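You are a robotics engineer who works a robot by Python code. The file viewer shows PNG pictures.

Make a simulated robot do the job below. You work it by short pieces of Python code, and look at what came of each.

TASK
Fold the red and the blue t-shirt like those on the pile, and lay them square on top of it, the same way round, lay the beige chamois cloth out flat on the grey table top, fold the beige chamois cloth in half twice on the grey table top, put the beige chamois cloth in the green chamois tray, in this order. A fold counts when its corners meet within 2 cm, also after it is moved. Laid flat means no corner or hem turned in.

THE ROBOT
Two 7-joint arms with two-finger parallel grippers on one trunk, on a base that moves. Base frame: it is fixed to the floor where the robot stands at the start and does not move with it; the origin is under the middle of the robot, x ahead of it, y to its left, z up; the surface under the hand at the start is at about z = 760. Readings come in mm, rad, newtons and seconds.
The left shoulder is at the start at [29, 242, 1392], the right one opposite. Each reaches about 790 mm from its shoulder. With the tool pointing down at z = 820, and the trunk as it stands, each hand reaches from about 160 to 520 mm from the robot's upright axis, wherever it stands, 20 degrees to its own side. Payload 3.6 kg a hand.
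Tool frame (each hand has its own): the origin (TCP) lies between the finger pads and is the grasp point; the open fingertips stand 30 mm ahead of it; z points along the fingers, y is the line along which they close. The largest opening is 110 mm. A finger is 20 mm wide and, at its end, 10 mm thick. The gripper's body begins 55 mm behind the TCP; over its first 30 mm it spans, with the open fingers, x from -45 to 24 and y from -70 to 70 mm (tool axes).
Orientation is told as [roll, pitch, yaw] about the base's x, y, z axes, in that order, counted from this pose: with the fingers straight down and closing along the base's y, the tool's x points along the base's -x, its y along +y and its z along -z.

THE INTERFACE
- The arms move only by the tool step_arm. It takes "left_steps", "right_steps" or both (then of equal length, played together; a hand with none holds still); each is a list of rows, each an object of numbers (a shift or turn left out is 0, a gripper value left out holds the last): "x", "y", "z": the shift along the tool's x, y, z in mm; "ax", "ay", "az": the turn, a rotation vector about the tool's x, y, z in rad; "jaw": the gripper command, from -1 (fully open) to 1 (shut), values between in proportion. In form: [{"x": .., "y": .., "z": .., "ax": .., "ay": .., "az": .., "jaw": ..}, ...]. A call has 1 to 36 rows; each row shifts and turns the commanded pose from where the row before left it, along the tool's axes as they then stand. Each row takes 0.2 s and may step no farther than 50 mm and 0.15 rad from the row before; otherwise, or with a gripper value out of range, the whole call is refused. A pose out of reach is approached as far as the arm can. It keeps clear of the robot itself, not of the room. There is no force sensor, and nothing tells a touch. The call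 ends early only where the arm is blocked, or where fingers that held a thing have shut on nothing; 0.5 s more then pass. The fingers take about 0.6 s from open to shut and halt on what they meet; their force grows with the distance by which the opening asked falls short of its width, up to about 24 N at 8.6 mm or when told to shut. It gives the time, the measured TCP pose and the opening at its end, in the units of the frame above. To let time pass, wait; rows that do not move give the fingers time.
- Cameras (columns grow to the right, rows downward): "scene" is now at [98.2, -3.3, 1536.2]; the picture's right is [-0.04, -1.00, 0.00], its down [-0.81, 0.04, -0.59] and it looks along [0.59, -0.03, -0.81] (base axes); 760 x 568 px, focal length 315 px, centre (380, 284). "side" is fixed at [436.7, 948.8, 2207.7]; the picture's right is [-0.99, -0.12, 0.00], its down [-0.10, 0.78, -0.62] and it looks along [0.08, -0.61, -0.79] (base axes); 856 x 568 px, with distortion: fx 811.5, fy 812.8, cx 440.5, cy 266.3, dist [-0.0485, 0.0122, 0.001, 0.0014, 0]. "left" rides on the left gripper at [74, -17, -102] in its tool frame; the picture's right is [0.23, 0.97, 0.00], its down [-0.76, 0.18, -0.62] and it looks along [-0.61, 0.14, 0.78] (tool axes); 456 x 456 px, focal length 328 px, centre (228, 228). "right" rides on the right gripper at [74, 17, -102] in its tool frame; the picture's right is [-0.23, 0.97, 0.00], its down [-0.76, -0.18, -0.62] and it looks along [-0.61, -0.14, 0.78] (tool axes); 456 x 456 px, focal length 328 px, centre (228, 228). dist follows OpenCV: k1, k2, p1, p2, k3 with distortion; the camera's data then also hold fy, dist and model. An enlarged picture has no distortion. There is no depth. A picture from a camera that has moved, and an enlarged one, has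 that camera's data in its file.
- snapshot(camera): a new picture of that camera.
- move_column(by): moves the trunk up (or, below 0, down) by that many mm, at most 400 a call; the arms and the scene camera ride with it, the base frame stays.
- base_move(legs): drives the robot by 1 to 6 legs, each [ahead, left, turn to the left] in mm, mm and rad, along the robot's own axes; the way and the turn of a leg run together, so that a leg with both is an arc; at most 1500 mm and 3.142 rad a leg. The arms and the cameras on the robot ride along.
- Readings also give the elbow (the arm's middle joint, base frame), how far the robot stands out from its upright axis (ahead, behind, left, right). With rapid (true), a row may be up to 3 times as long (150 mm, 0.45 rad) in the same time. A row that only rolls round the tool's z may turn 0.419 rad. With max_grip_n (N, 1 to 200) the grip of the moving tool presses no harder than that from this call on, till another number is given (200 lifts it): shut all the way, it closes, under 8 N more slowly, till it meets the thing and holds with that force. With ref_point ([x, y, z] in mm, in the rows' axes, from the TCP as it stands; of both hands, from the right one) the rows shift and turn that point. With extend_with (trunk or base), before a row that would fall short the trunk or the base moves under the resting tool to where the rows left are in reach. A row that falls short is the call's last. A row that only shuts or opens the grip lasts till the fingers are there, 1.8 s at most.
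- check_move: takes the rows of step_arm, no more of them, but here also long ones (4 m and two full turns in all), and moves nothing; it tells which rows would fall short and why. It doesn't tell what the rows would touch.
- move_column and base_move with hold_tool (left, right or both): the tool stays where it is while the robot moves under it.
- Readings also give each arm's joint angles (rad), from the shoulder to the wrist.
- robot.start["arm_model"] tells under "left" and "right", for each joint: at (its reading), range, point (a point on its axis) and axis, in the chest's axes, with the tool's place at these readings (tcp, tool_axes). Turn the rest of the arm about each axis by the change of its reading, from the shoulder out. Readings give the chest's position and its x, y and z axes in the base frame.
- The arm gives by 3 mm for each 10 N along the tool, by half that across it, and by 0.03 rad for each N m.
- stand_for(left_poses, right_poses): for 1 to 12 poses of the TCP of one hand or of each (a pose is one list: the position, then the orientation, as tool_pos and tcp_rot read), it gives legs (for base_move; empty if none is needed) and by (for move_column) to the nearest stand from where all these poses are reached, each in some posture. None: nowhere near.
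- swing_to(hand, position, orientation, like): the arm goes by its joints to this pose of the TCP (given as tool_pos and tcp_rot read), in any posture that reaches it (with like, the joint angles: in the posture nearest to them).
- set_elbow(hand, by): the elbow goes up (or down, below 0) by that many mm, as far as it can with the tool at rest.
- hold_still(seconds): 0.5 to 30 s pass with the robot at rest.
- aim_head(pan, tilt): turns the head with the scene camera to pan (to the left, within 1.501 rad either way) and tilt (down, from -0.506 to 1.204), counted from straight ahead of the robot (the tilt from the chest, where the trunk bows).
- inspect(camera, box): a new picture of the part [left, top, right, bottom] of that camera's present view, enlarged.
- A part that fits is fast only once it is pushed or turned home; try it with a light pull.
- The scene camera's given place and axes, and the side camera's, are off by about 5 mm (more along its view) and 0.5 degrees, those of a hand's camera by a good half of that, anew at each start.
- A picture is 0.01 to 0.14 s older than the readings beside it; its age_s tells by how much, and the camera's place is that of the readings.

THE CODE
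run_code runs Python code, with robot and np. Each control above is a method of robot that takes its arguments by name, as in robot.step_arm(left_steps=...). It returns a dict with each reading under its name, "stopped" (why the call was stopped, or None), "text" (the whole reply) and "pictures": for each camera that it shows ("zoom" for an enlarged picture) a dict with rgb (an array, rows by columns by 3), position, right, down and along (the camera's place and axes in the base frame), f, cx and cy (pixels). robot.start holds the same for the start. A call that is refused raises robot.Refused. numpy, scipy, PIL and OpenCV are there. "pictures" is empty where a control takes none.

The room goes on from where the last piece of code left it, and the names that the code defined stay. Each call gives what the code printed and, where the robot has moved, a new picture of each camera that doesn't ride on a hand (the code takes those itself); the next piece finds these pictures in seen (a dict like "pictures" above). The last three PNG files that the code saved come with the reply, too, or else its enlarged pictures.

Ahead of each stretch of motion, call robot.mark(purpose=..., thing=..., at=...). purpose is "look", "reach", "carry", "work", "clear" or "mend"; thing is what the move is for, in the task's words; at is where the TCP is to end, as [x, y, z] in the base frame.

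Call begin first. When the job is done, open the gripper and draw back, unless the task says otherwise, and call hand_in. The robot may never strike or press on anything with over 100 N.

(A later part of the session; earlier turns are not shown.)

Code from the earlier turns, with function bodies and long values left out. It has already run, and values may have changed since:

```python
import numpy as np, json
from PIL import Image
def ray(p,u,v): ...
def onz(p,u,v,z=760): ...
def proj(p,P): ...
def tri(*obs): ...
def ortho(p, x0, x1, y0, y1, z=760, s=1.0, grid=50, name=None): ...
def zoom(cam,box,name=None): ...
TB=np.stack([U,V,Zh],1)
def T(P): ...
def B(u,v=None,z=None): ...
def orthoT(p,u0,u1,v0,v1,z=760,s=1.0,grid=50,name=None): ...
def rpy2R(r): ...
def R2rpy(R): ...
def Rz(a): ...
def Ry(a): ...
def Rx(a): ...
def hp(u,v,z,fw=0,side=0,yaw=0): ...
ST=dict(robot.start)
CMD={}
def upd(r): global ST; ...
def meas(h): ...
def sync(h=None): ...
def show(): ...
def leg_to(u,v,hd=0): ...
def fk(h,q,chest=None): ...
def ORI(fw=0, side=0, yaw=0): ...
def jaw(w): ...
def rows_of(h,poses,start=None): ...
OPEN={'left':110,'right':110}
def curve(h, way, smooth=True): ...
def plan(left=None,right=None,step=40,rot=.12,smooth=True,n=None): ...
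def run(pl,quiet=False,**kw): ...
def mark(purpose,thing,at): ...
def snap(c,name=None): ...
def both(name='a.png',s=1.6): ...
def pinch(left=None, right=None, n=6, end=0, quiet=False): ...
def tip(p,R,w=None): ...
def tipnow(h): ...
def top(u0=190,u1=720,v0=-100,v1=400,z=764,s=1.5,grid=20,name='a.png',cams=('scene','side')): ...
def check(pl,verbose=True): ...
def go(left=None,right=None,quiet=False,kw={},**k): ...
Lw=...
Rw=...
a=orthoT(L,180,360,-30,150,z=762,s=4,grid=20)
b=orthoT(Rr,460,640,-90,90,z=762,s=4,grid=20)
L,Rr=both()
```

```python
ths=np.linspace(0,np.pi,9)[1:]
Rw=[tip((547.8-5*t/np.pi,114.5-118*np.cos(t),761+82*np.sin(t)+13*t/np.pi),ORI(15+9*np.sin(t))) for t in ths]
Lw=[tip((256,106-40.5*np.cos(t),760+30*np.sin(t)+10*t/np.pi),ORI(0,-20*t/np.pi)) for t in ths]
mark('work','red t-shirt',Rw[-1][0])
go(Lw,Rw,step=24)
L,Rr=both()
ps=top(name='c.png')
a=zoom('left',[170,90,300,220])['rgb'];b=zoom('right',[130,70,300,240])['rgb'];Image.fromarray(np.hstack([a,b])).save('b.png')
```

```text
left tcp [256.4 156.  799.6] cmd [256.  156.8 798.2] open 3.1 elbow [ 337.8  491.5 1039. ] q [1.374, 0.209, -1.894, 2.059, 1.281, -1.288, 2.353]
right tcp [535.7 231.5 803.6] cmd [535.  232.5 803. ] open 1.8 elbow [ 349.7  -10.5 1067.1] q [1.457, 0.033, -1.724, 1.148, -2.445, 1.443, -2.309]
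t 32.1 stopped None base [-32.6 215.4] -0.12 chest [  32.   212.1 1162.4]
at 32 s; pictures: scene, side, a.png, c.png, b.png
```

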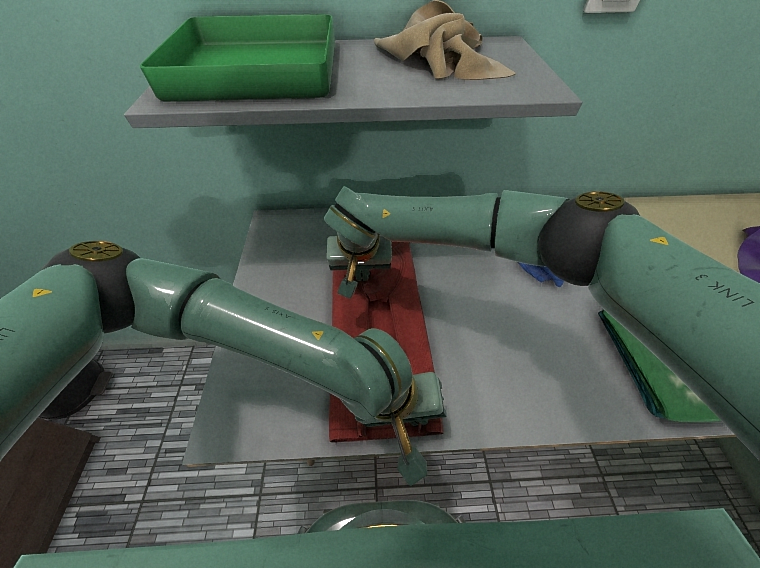

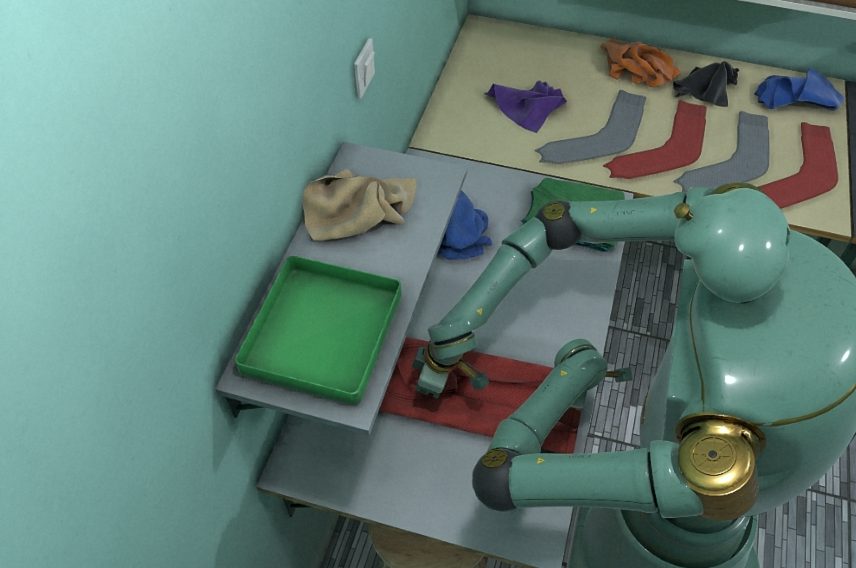

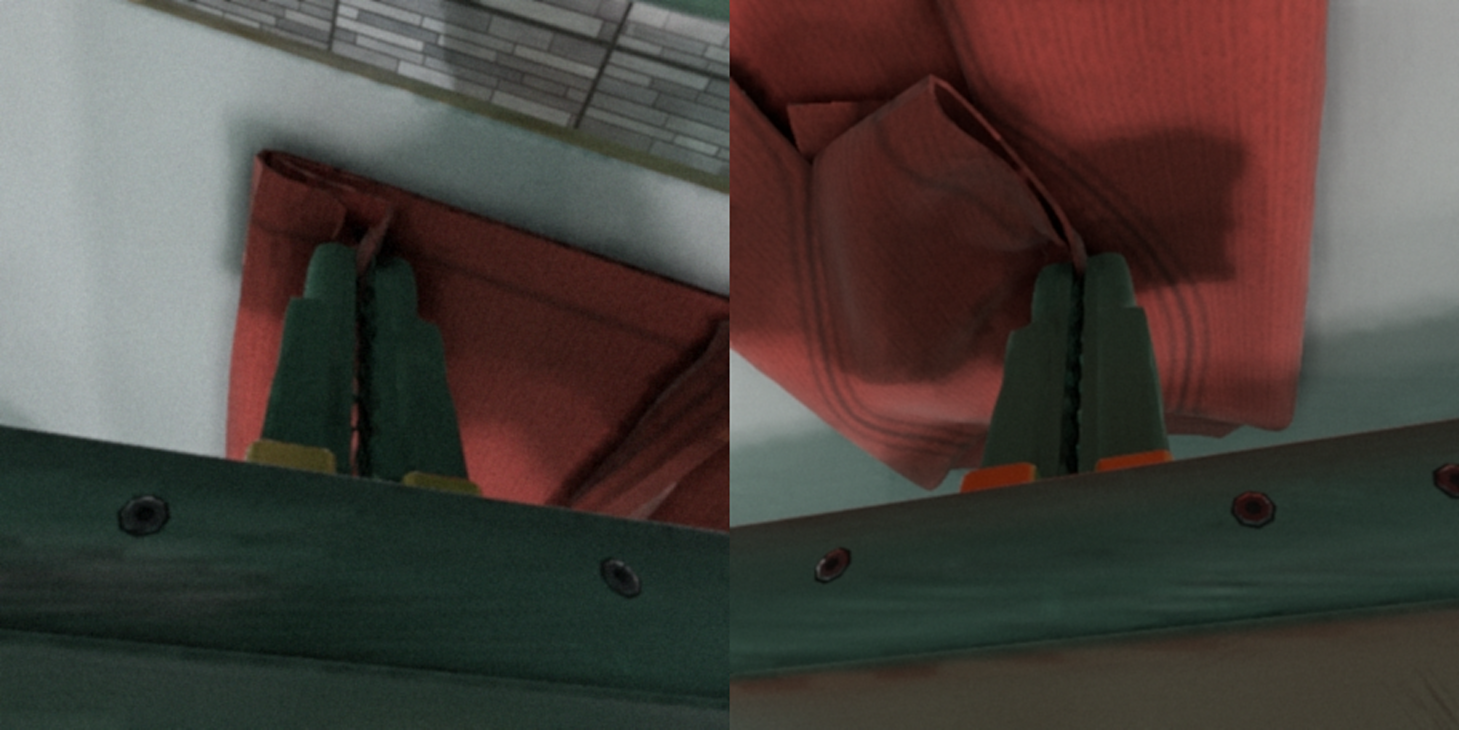

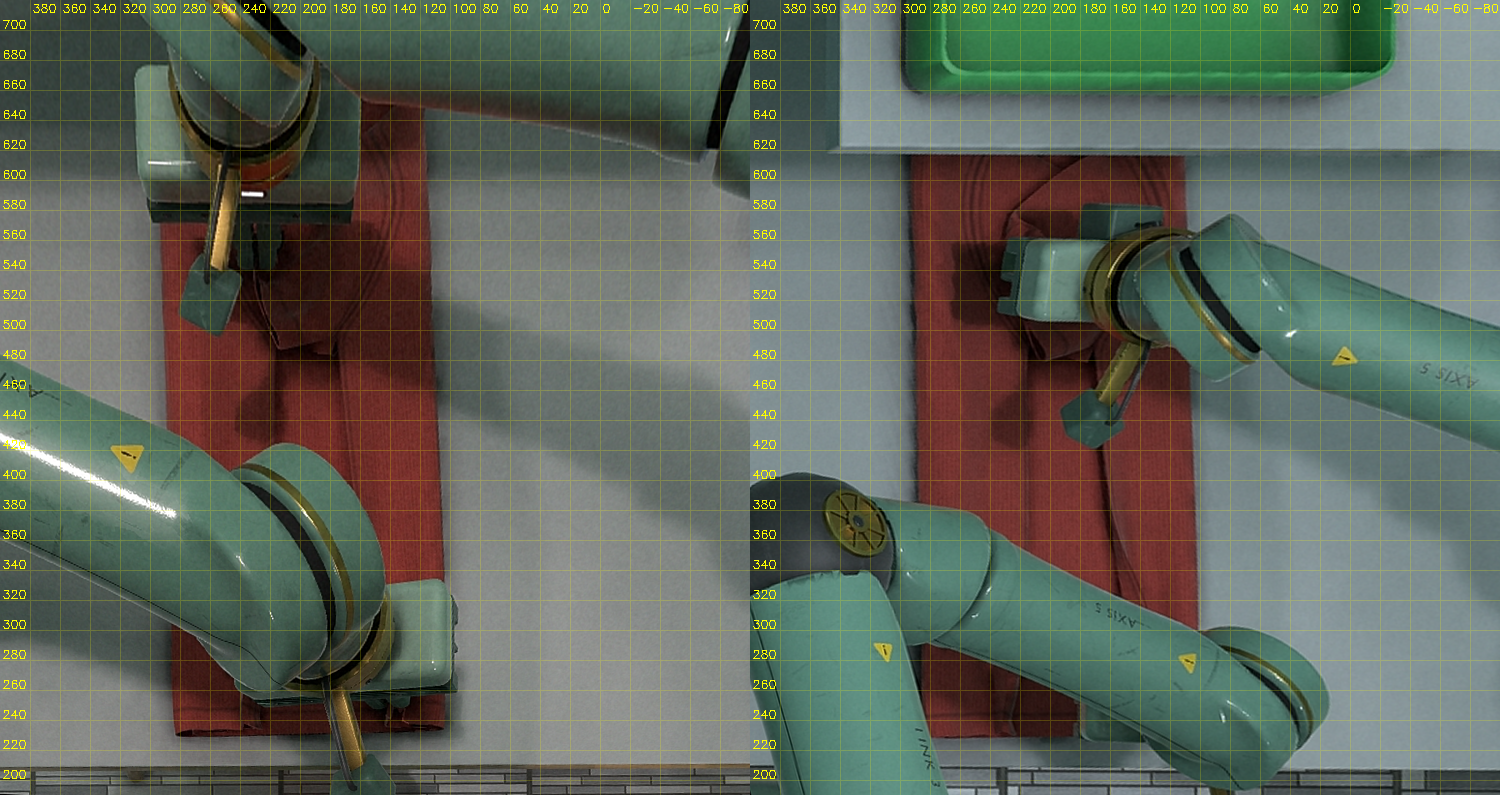

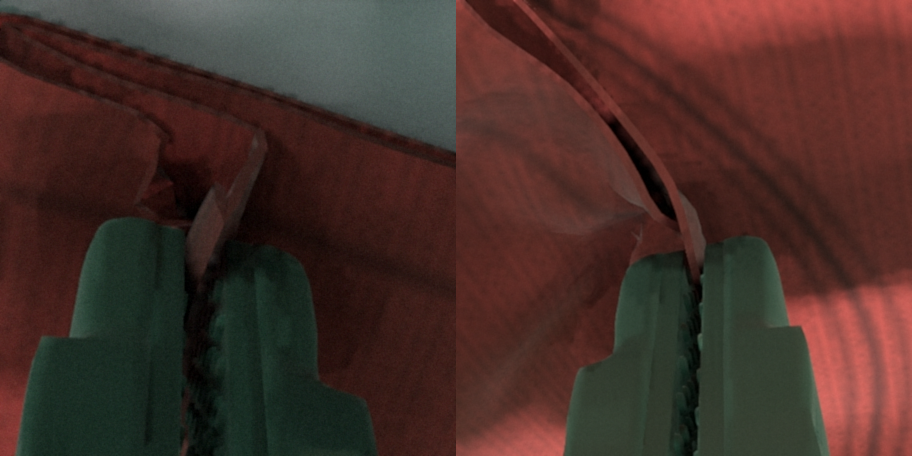

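```python
mark('clear','red t-shirt',(300,200,840))
go(left=[tip((256,163,772),ORI(0,-8),32),tip((256,185,772),ORI(0,0),32)],right=[tip((543,250,776),ORI(15),34),tip((546,275,776),ORI(15),34)],step=9)
L,Rr=both()
```

```text
left tcp [256.  184.1 803.3] cmd [256. 185. 802.] open 31.1 elbow [ 355.   439.3 1084.9] q [1.539, 0.04, -1.979, 1.983, 1.66, -1.531, 2.482]
right tcp [538.7 274.  805.8] cmd [538.2 275.  805. ] open 32.9 elbow [ 343.5   36.  1068. ] q [1.452, -0.12, -1.723, 0.96, -2.416, 1.435, -2.346]
t 34.3 stopped None base [-32.6 215.4] -0.12 chest [  32.   212.1 1162.4]
at 34 s; pictures: scene, side, a.png
```

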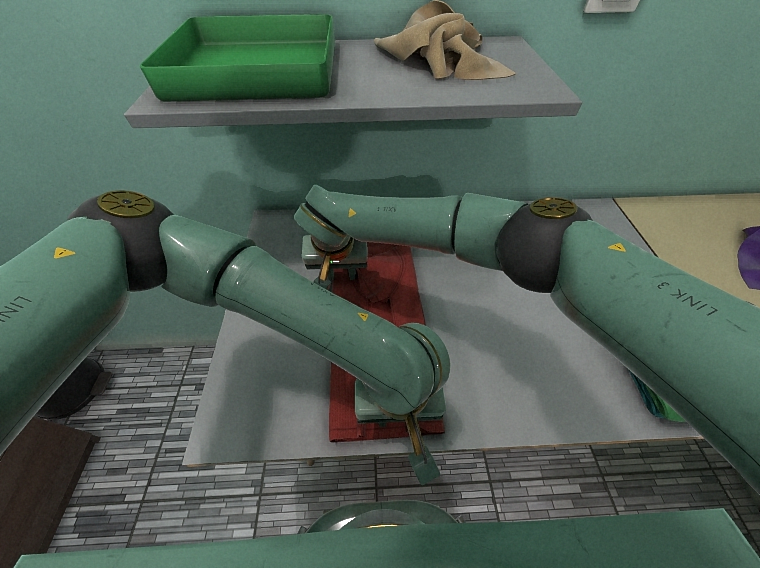

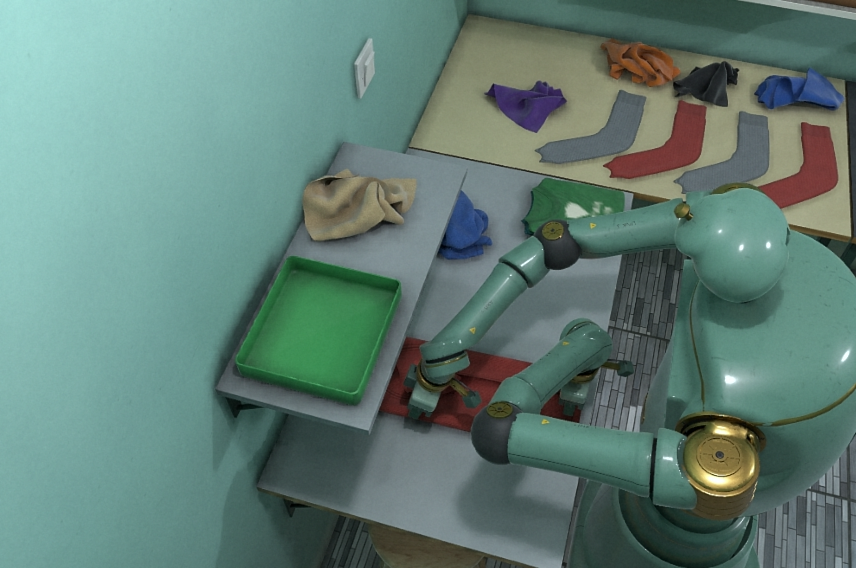

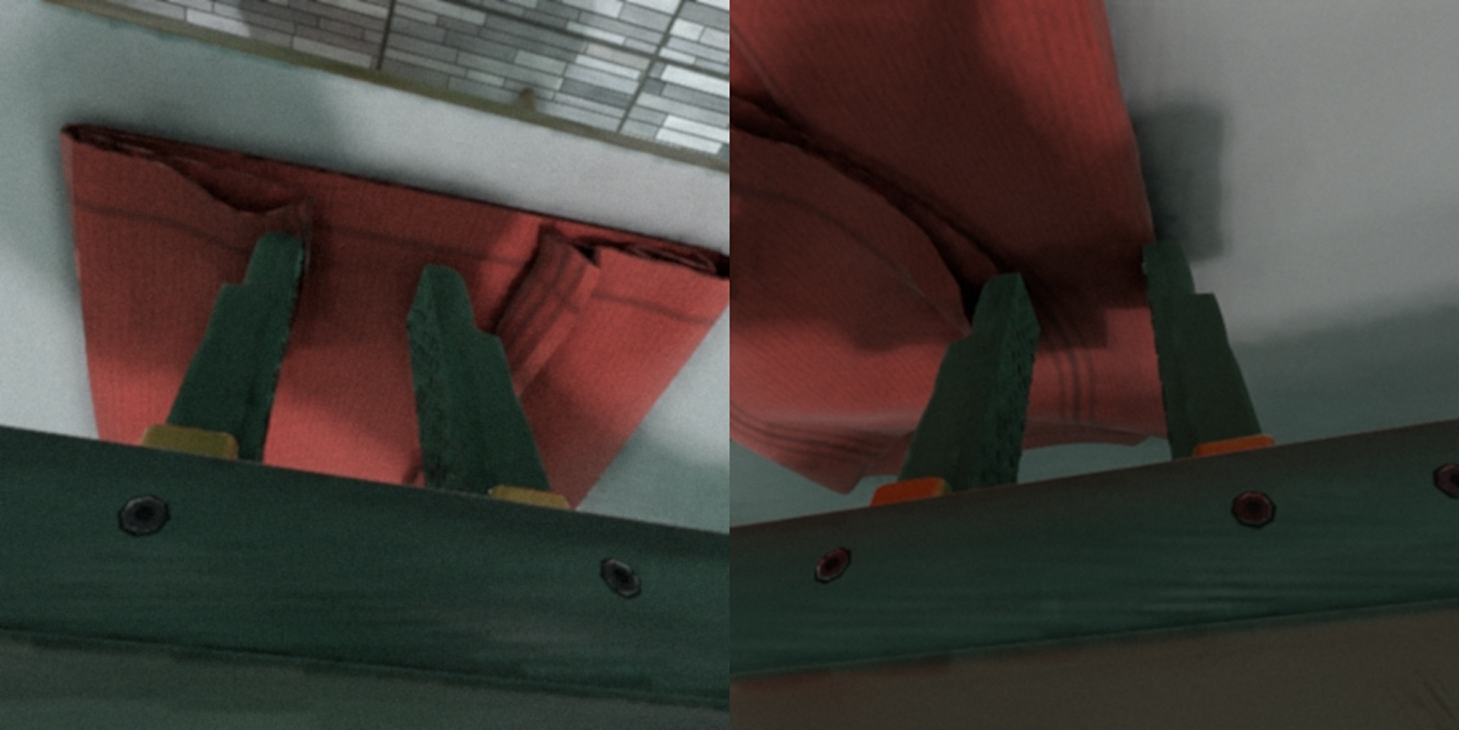

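```python
mark('reach','red t-shirt',(244,262,792))
Lw=[((275,200,822),ORI(0,0,-10),32),((320,275,845),ORI(0,0,-50),32),((345,264,835),ORI(0,0,-90),32)]
Rw=[((535,268,835),ORI(15,0,5),34),((470,130,850),ORI(8,0,50),34),((348,126,835),ORI(0,0,90),32)]
go(Lw,Rw,step=42,rot=.14)
def base(u,v,hd=0,**k):
    old={h:meas(h) for h in CMD};x,y,h0=ST['robot x, y, heading']
    r=upd(robot.base_move(legs=[leg_to(u,v,hd)],**k))
    x1,y1,h1=ST['robot x, y, heading'];Rr=Rz(np.degrees(h1-h0))
    for h in CMD:
        if k.get('hold_tool') in (h,'both'): continue
        CMD[h]=(Rr@(CMD[h][0]-[x,y,0])+[x1,y1,0],Rr@CMD[h][1])
    if r['stopped']: print(r['text'])
    show()
base(-130,200)
L,Rr=both()
a=orthoT(L,190,340,150,330,z=764,s=4,grid=20);b=orthoT(Rr,190,340,60,240,z=764,s=4,grid=20)
Image.fromarray(np.hstack([a,b])).save('b.png')
ps=top(name='c.png')
```

```text
check(13 rows): right hand would fall short: row 11, 12 (row 11: joint 3, 7 at its end (1 is at the shoulder); short by 22.0 mm and 0.14 rad; another posture of the arm reaches the last pose; with extend_with the robot looks for a place from which the rows are in reach)
Traceback (most recent call last):
  File "code22", line 5, in <module>
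    go(Lw,Rw,step=42,rot=.14)
    ~~^^^^^^^^^^^^^^^^^^^^^^^
  File "code17", line 10, in go
    if not check(pl,False): raise RuntimeError('not run')
                            ^^^^^^^^^^^^^^^^^^^^^^^^^^^^^
RuntimeError: not run
at 34 s; pictures: scene, side
```

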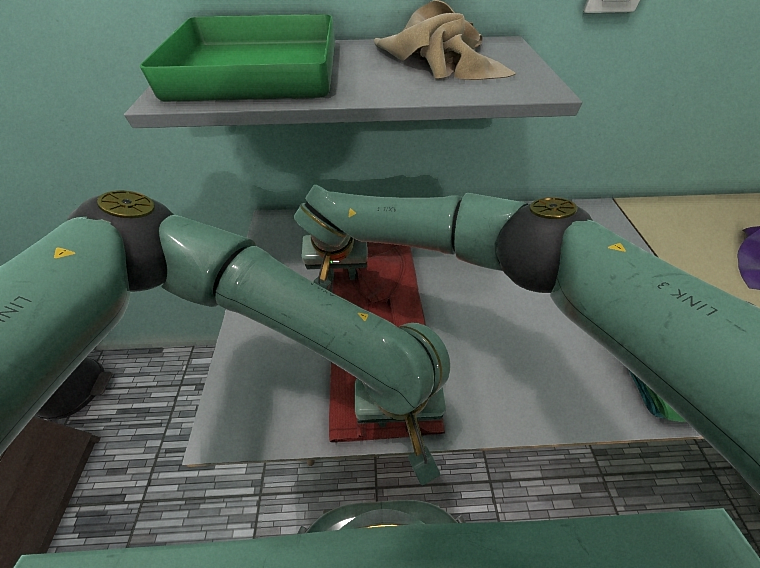

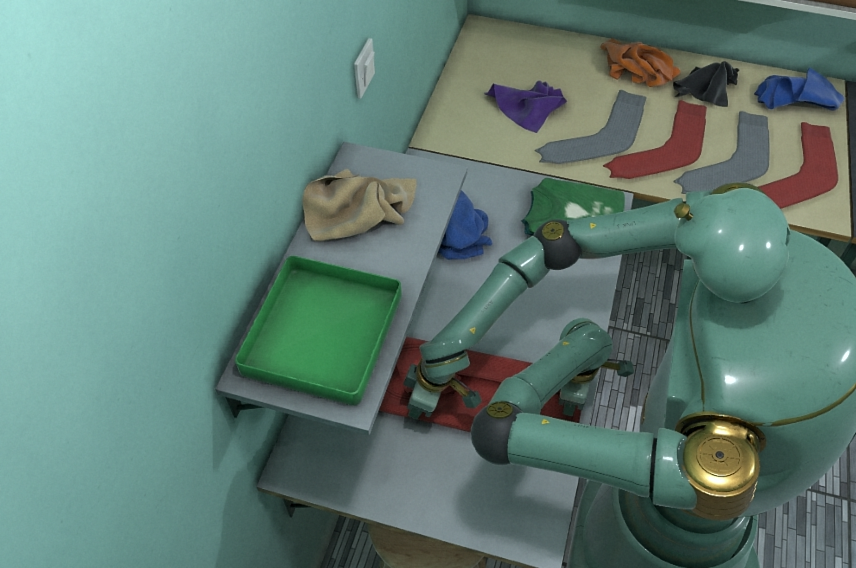

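```python
Lw=[((275,200,822),ORI(0,0,-10),32),((320,278,845),ORI(0,-3,-50),32),((345,282,825),ORI(0,-5,-90),32)]
Rw=[((535,268,835),ORI(15,0,-5),34),((470,130,850),ORI(8,4,-45),34),((348,140,825),ORI(0,8,-90),32)]
go(Lw,Rw,step=42,rot=.14)
def base(u,v,hd=0,**k):
    x,y,h0=ST['robot x, y, heading']
    r=upd(robot.base_move(legs=[leg_to(u,v,hd)],**k))
    x1,y1,h1=ST['robot x, y, heading'];Rr=Rz(np.degrees(h1-h0))
    for h in CMD:
        if k.get('hold_tool') in (h,'both'): continue
        CMD[h]=(Rr@(CMD[h][0]-[x,y,0])+[x1,y1,0],Rr@CMD[h][1])
    if r['stopped']: print(r['text'])
    show()
base(-130,197)
L,Rr=both()
a=orthoT(L,190,340,150,330,z=764,s=4,grid=20);b=orthoT(Rr,190,340,60,240,z=764,s=4,grid=20)
Image.fromarray(np.hstack([a,b])).save('b.png')
ps=top(name='c.png')
```

```text
left tcp [344.7 281.2 825.1] cmd [345. 282. 825.] open 31.1 elbow [ 329.7  577.2 1085.9] q [1.511, 0.494, -1.819, 2.044, 1.66, -1.515, 0.485]
right tcp [347.8 140.1 825.1] cmd [348. 140. 825.] open 32.9 elbow [ 285.8 -168.7 1006. ] q [1.147, 0.552, -1.417, 2.058, -2.656, 1.833, -0.702]
t 38.0 stopped None base [-32.6 215.4] -0.12 chest [  31.9  212.1 1162.6]
left tcp [248.4 263.7 825.7] cmd [256.6 260.6 825. ] open 31.1 elbow [ 233.5  559.6 1086.9] q [1.511, 0.494, -1.819, 2.046, 1.66, -1.515, 0.485]
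right tcp [252.  122.5 825.7] cmd [260.6 118.7 825. ] open 32.9 elbow [ 191.2 -186.4 1006. ] q [1.147, 0.552, -1.417, 2.058, -2.656, 1.833, -0.702]
t 39.5 stopped None base [-120.5  191.4] 0.28 chest [ -64.7  194.  1162.5]
at 39 s; pictures: scene, side, a.png, b.png, c.png
```

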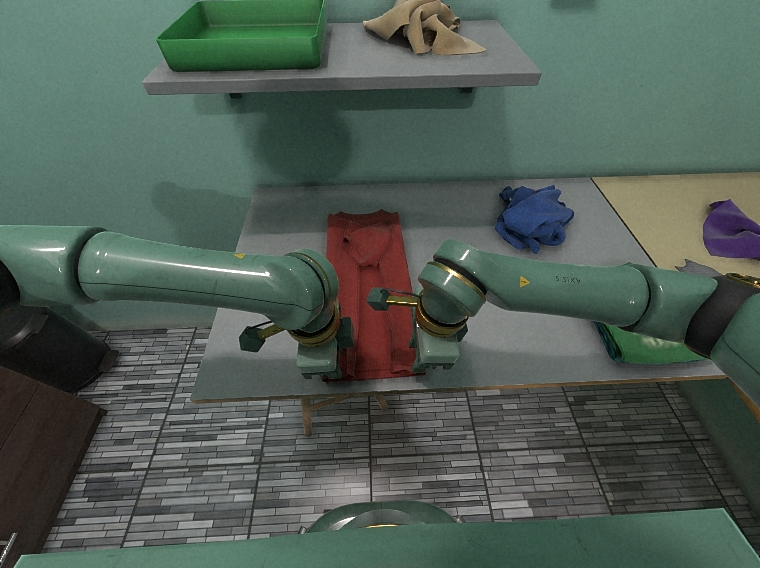

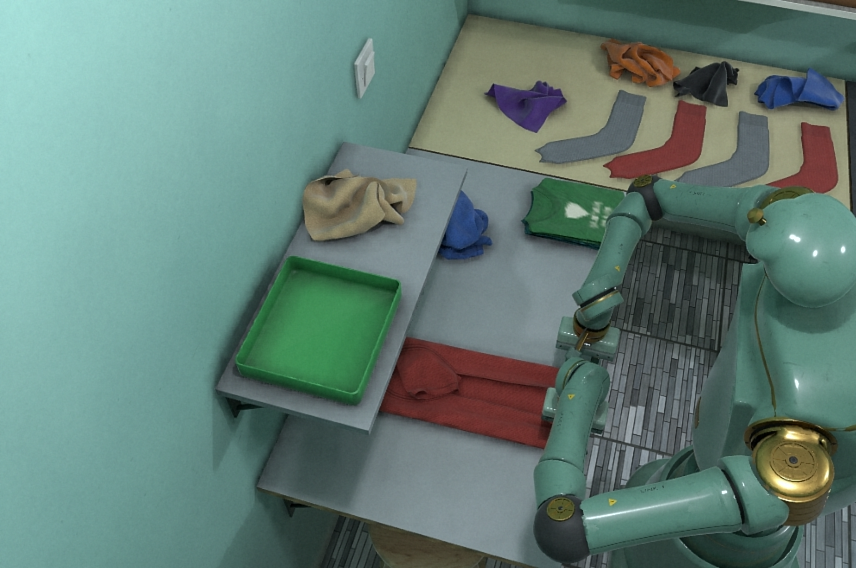

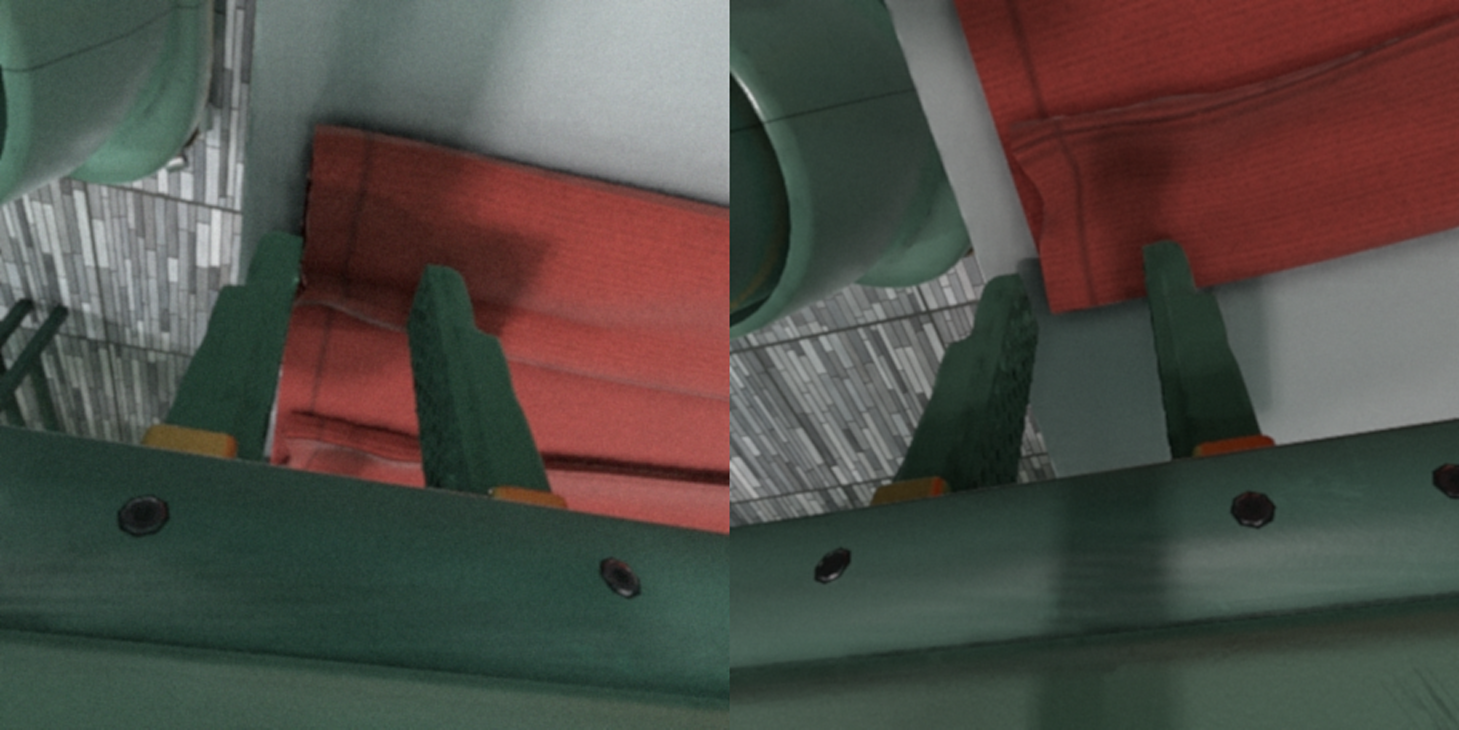

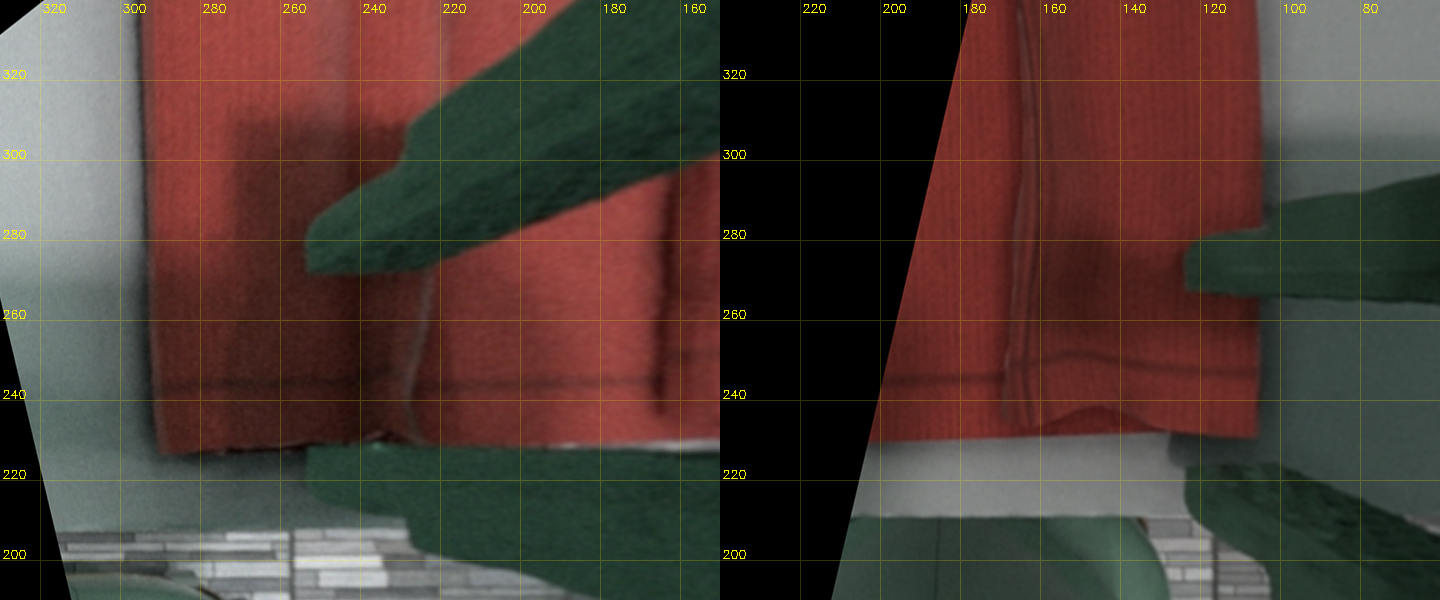

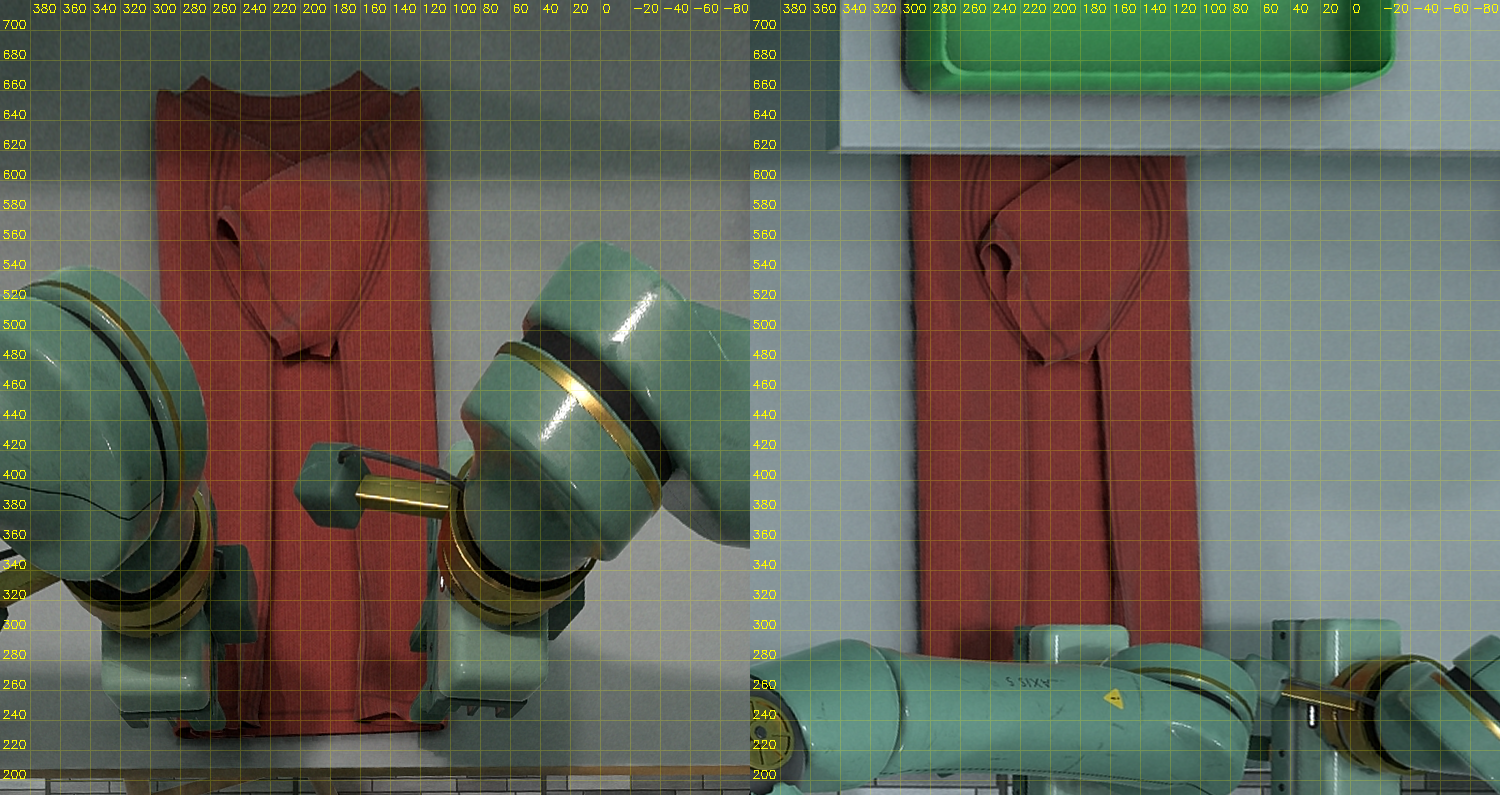

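```python
sync()
def base(u,v,hd=0,**k):
    r=upd(robot.base_move(legs=[leg_to(u,v,hd)],**k));sync()
    if r['stopped']: print(r['text'])
    show()
RL=ORI(4,-5,-90);RR_=ORI(4,8,-90)
go(left=[tip((240.3,273,772),RL,31.5),tip((240.3,273,759.5),RL,31.5)],right=[tip((244,124,772),RR_,32),tip((244,124,760),RR_,32)],step=[12,5])
pinch(left=tip((254.3,273,760),RL)[0],right=tip((258,124,760.5),RR_)[0])
L,Rr=both()
a=zoom('left',[170,60,300,220])['rgb'];b=zoom('right',[150,90,280,220])['rgb'];Image.fromarray(np.hstack([a,b])).save('b.png')
```

```text
left tcp [238.8 275.9 790.8] cmd [238.2 275.6 789.3] open 31.1 elbow [ 219.4  571.5 1062. ] q [1.419, 0.534, -1.861, 2.079, 1.442, -1.473, 0.522]
right tcp [242.  120.1 790.3] cmd [241.9 119.8 789.6] open 33.2 elbow [ 184.9 -191.5 1000.8] q [1.134, 0.572, -1.546, 2.073, -2.742, 1.688, -0.572]
t 40.8 stopped None base [-120.5  191.4] 0.28 chest [ -64.3  194.  1162.2]
left tcp [251.6 275.2 791.4] cmd [252.2 275.6 789.8] open 5.6 elbow [ 221.8  568.6 1064.1] q [1.428, 0.527, -1.848, 2.037, 1.47, -1.463, 0.475]
right tcp [254.1 119.4 790.6] cmd [255.9 119.8 790.1] open 5.9 elbow [ 186.7 -190.  1003.1] q [1.143, 0.567, -1.531, 2.032, -2.707, 1.674, -0.6]
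t 42.5 stopped None base [-120.5  191.4] 0.28 chest [ -64.7  194.  1162.1]
at 43 s; pictures: scene, side, a.png, b.png
```

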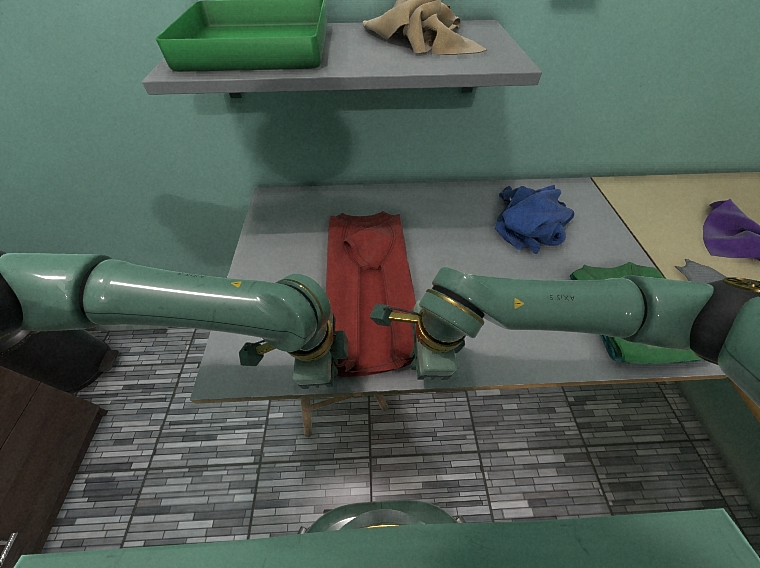

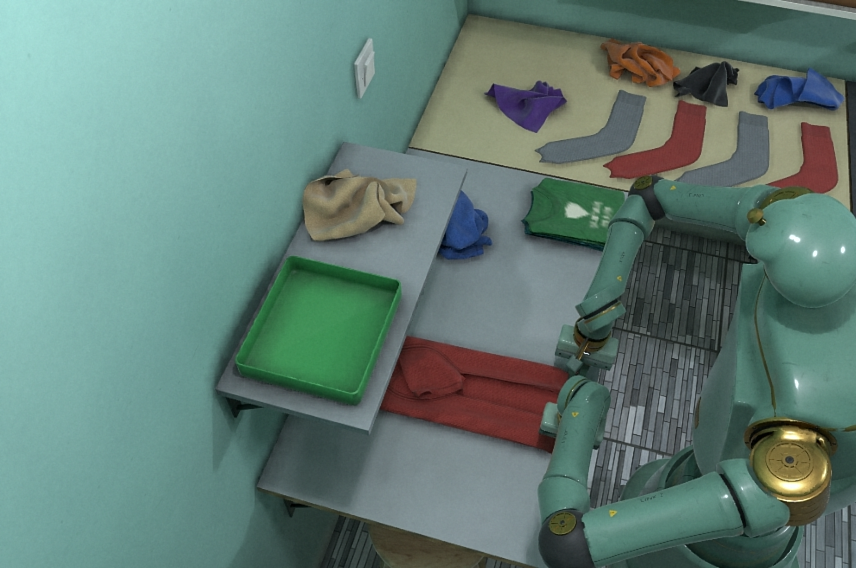

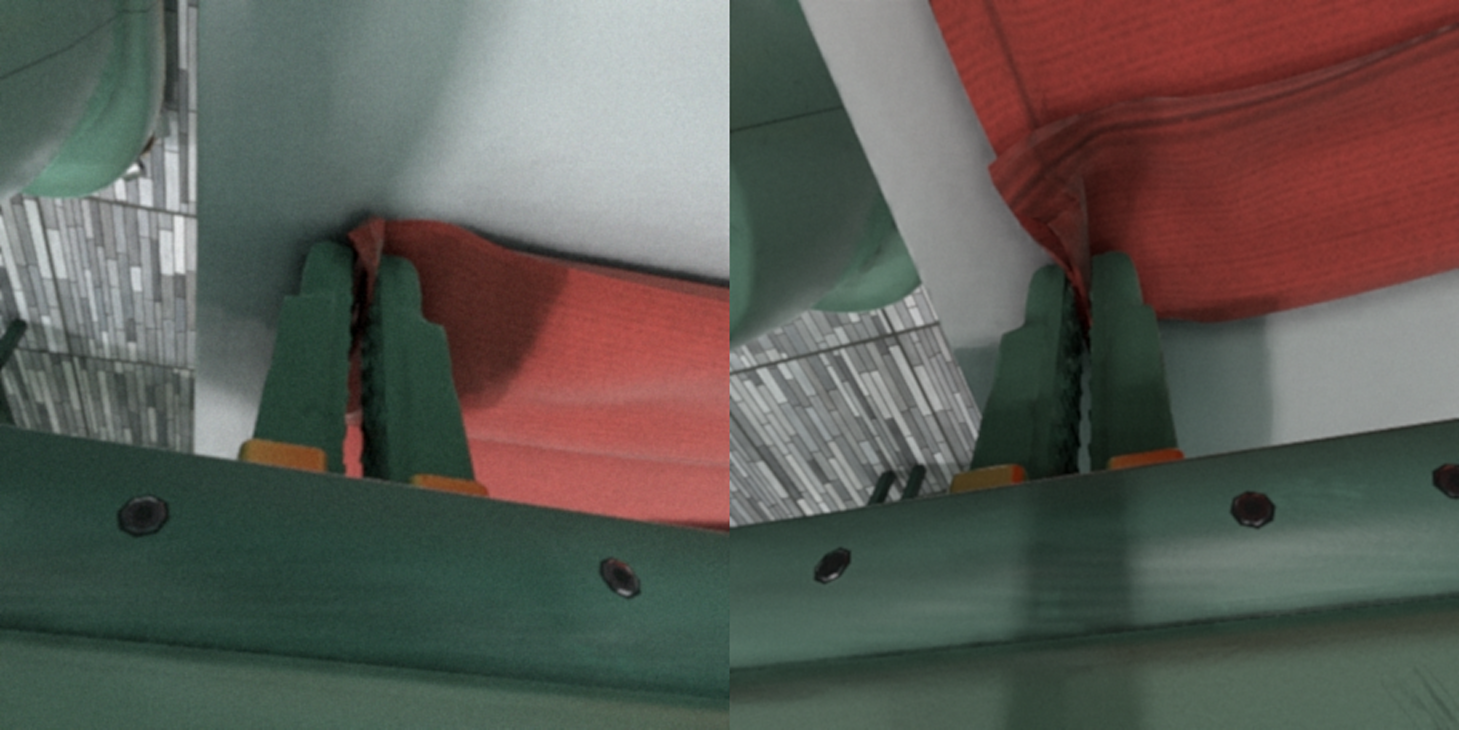

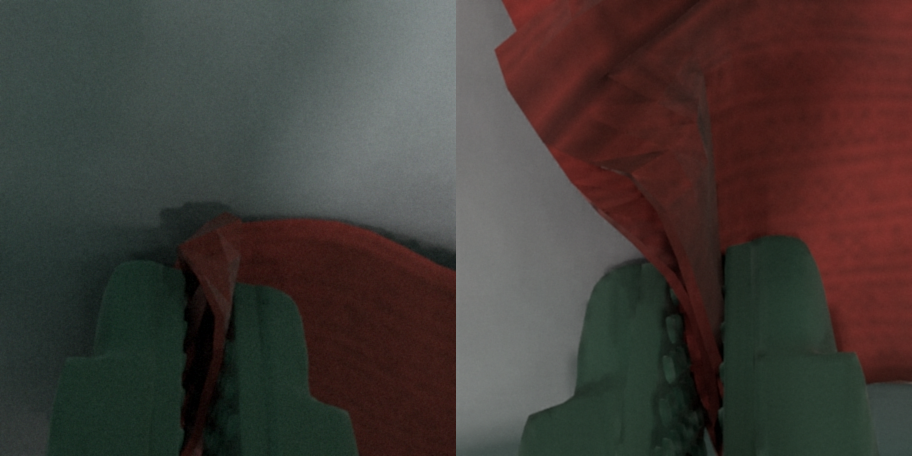

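```python
SHELF=(np.array([537,-70,1090]),np.array([790,502,1120]))
TRAY=(np.array([565,250,1117]),np.array([780,475,1160]))
def boxd(p,b): return np.linalg.norm(np.maximum(0,np.maximum(b[0]-p,p-b[1])))
def clearance(pl):
    out={}
    for h,ps in pl.items():
        m=dict(shelf=1e3,table=1e3,wall=1e3);cy=-17 if h=='left' else 17
        for P,R,w in ps:
            balls=[((0,0,-190),62),((0,0,-140),52),((82,cy,-110),26),((-10,55,-70),30),((-10,-55,-70),30),((-25,0,-100),35)]
            for c,r in balls:
                q=(P+R@np.array(c,float))@TB
                m['shelf']=min(m['shelf'],boxd(q,SHELF)-r);m['wall']=min(m['wall'],790-q[0]-r)
                m['table']=min(m['table'],boxd(q,(np.array([207,-1500,738]),np.array([790,503,760])))-r)
        out[h]={k:round(float(v)) for k,v in m.items()}
    return out
def go(left=None,right=None,quiet=False,kw={},dry=False,force=False,**k):
    pl=plan(left,right,**k);c=clearance(pl)
    bad=min(min(m.values()) for m in c.values())<3
    if bad or dry: print('clearance',c)
    ok=check(pl,dry)
    if dry: return pl
    if not ok or (bad and not force): raise RuntimeError('not run')
    if not run(pl,quiet,**kw): raise RuntimeError('fell short')
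    return True
path=[(256,800,4,0),(258,870,4,0),(275,938,2,1),(335,935,-3,3),(405,893,-8,5),(440,835,-10,6)]
mark('work','red t-shirt',(470,280,800))
go(left=[tip((u,274+dv,z),ORI(f,-5,-90)) for u,z,f,dv in path],right=[tip((u+4,123+dv,z),ORI(f,8,-90)) for u,z,f,dv in path],step=26)
L,Rr=both()
ps=top(u0=200,u1=600,v0=50,v1=350,s=2,name='c.png')
a=orthoT(L,400,560,170,350,z=765,s=4,grid=20);b=orthoT(Rr,400,560,60,240,z=765,s=4,grid=20)
Image.fromarray(np.hstack([a,b])).save('b.png')
```

```text
left tcp [445.9 282.5 864.2] cmd [445.2 282.6 864.4] open 3.8 elbow [ 259.4  481.5 1103.1] q [1.564, 0.237, -1.625, 1.026, 2.199, -1.759, -0.26]
right tcp [449.3 125.1 863.5] cmd [449.2 124.9 864.3] open 5.2 elbow [ 257.1  -82.3 1082. ] q [1.478, 0.204, -1.45, 0.986, -2.176, 1.826, -1.391]
t 46.9 stopped None base [-120.5  191.4] 0.28 chest [ -63.8  194.1 1162.6]
at 47 s; pictures: scene, side, a.png, c.png, b.png
```

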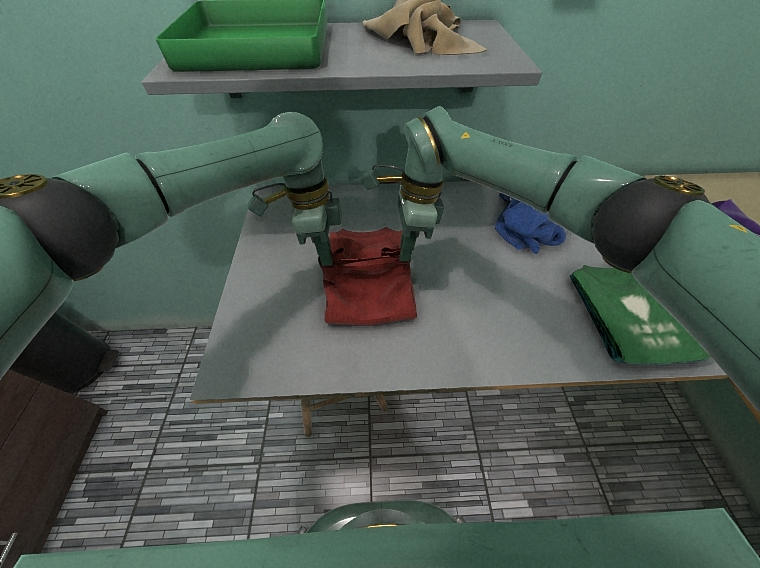

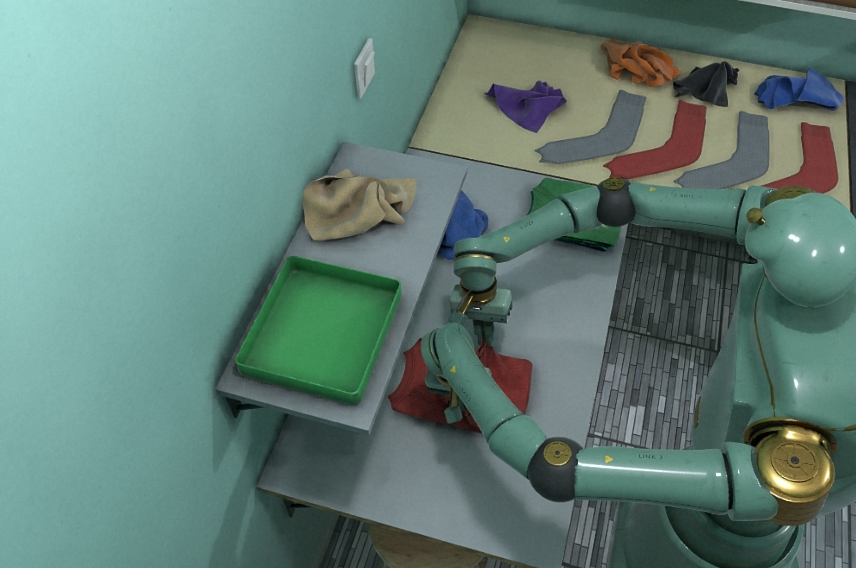

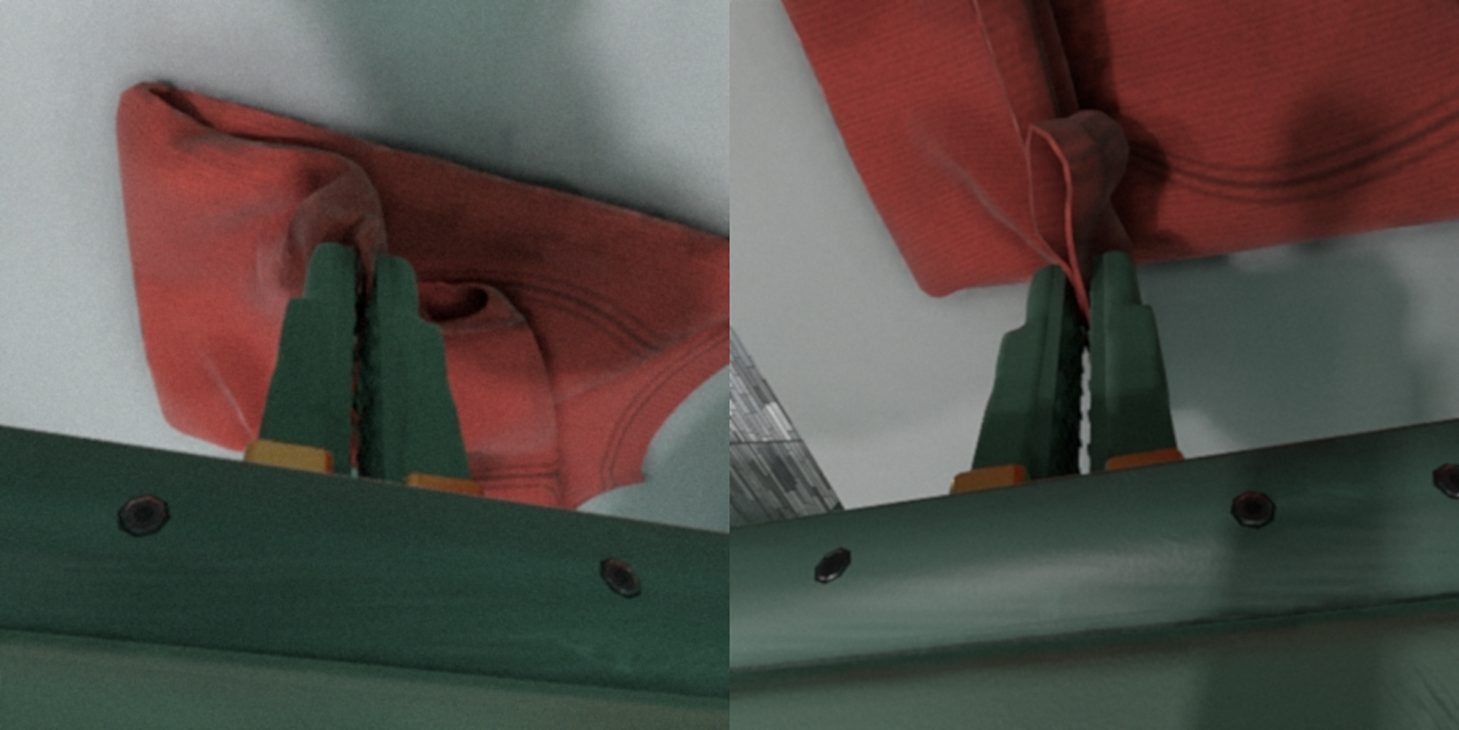

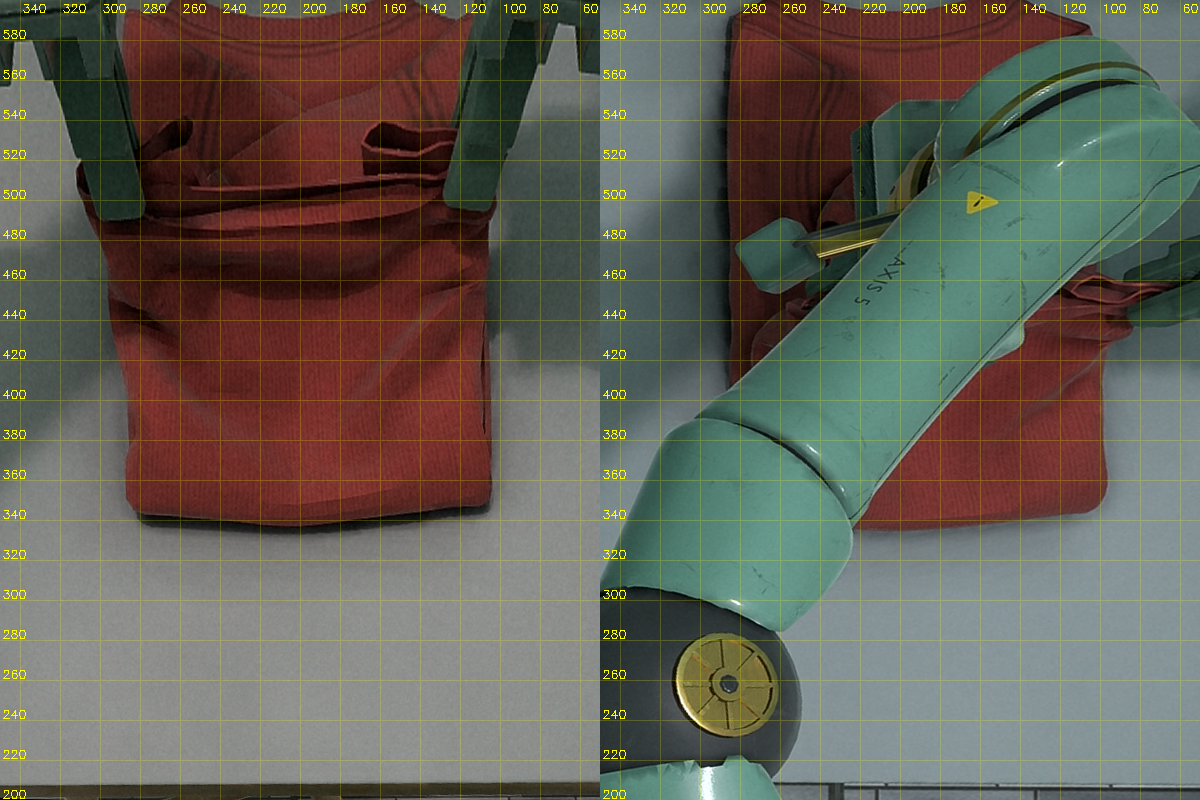

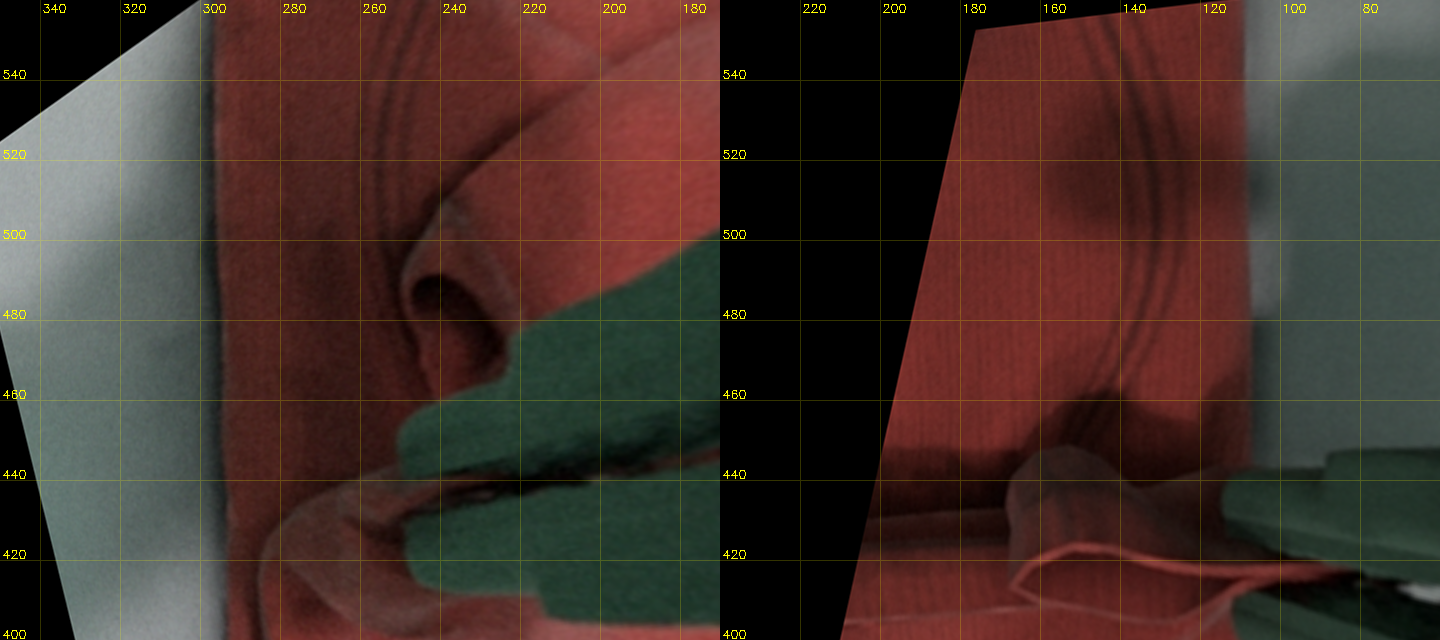

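```python
mark('mend','red t-shirt',(440,280,860))
path=[(380,900,-5,4),(290,945,0,1),(200,958,2,-1),(275,948,0,0),(340,936,-3,1),(405,893,-8,2),(440,835,-10,3)]
go(left=[tip((u,274+dv,z),ORI(f,-5,-90)) for u,z,f,dv in path],right=[tip((u+4,123+dv,z),ORI(f,8,-90)) for u,z,f,dv in path],step=[40,36,28,30,28,26,24])
L,Rr=both()
ps=top(u0=220,u1=580,v0=50,v1=350,s=2,name='c.png')
a=orthoT(L,400,560,170,350,z=765,s=4,grid=20);b=orthoT(Rr,400,560,60,240,z=765,s=4,grid=20)
Image.fromarray(np.hstack([a,b])).save('b.png')
```

```text
left tcp [445.2 279.2 864. ] cmd [445.2 279.6 864.4] open 3.8 elbow [ 259.9  479.5 1102. ] q [1.564, 0.232, -1.623, 1.025, 2.199, -1.761, -0.255]
right tcp [448.5 121.4 863.5] cmd [449.2 121.9 864.3] open 5.2 elbow [ 258.   -85.2 1083.1] q [1.487, 0.216, -1.466, 0.997, -2.157, 1.82, -1.395]
t 51.4 stopped None base [-120.5  191.4] 0.28 chest [ -63.7  193.7 1162. ]
at 51 s; pictures: scene, side, a.png, c.png, b.png
```

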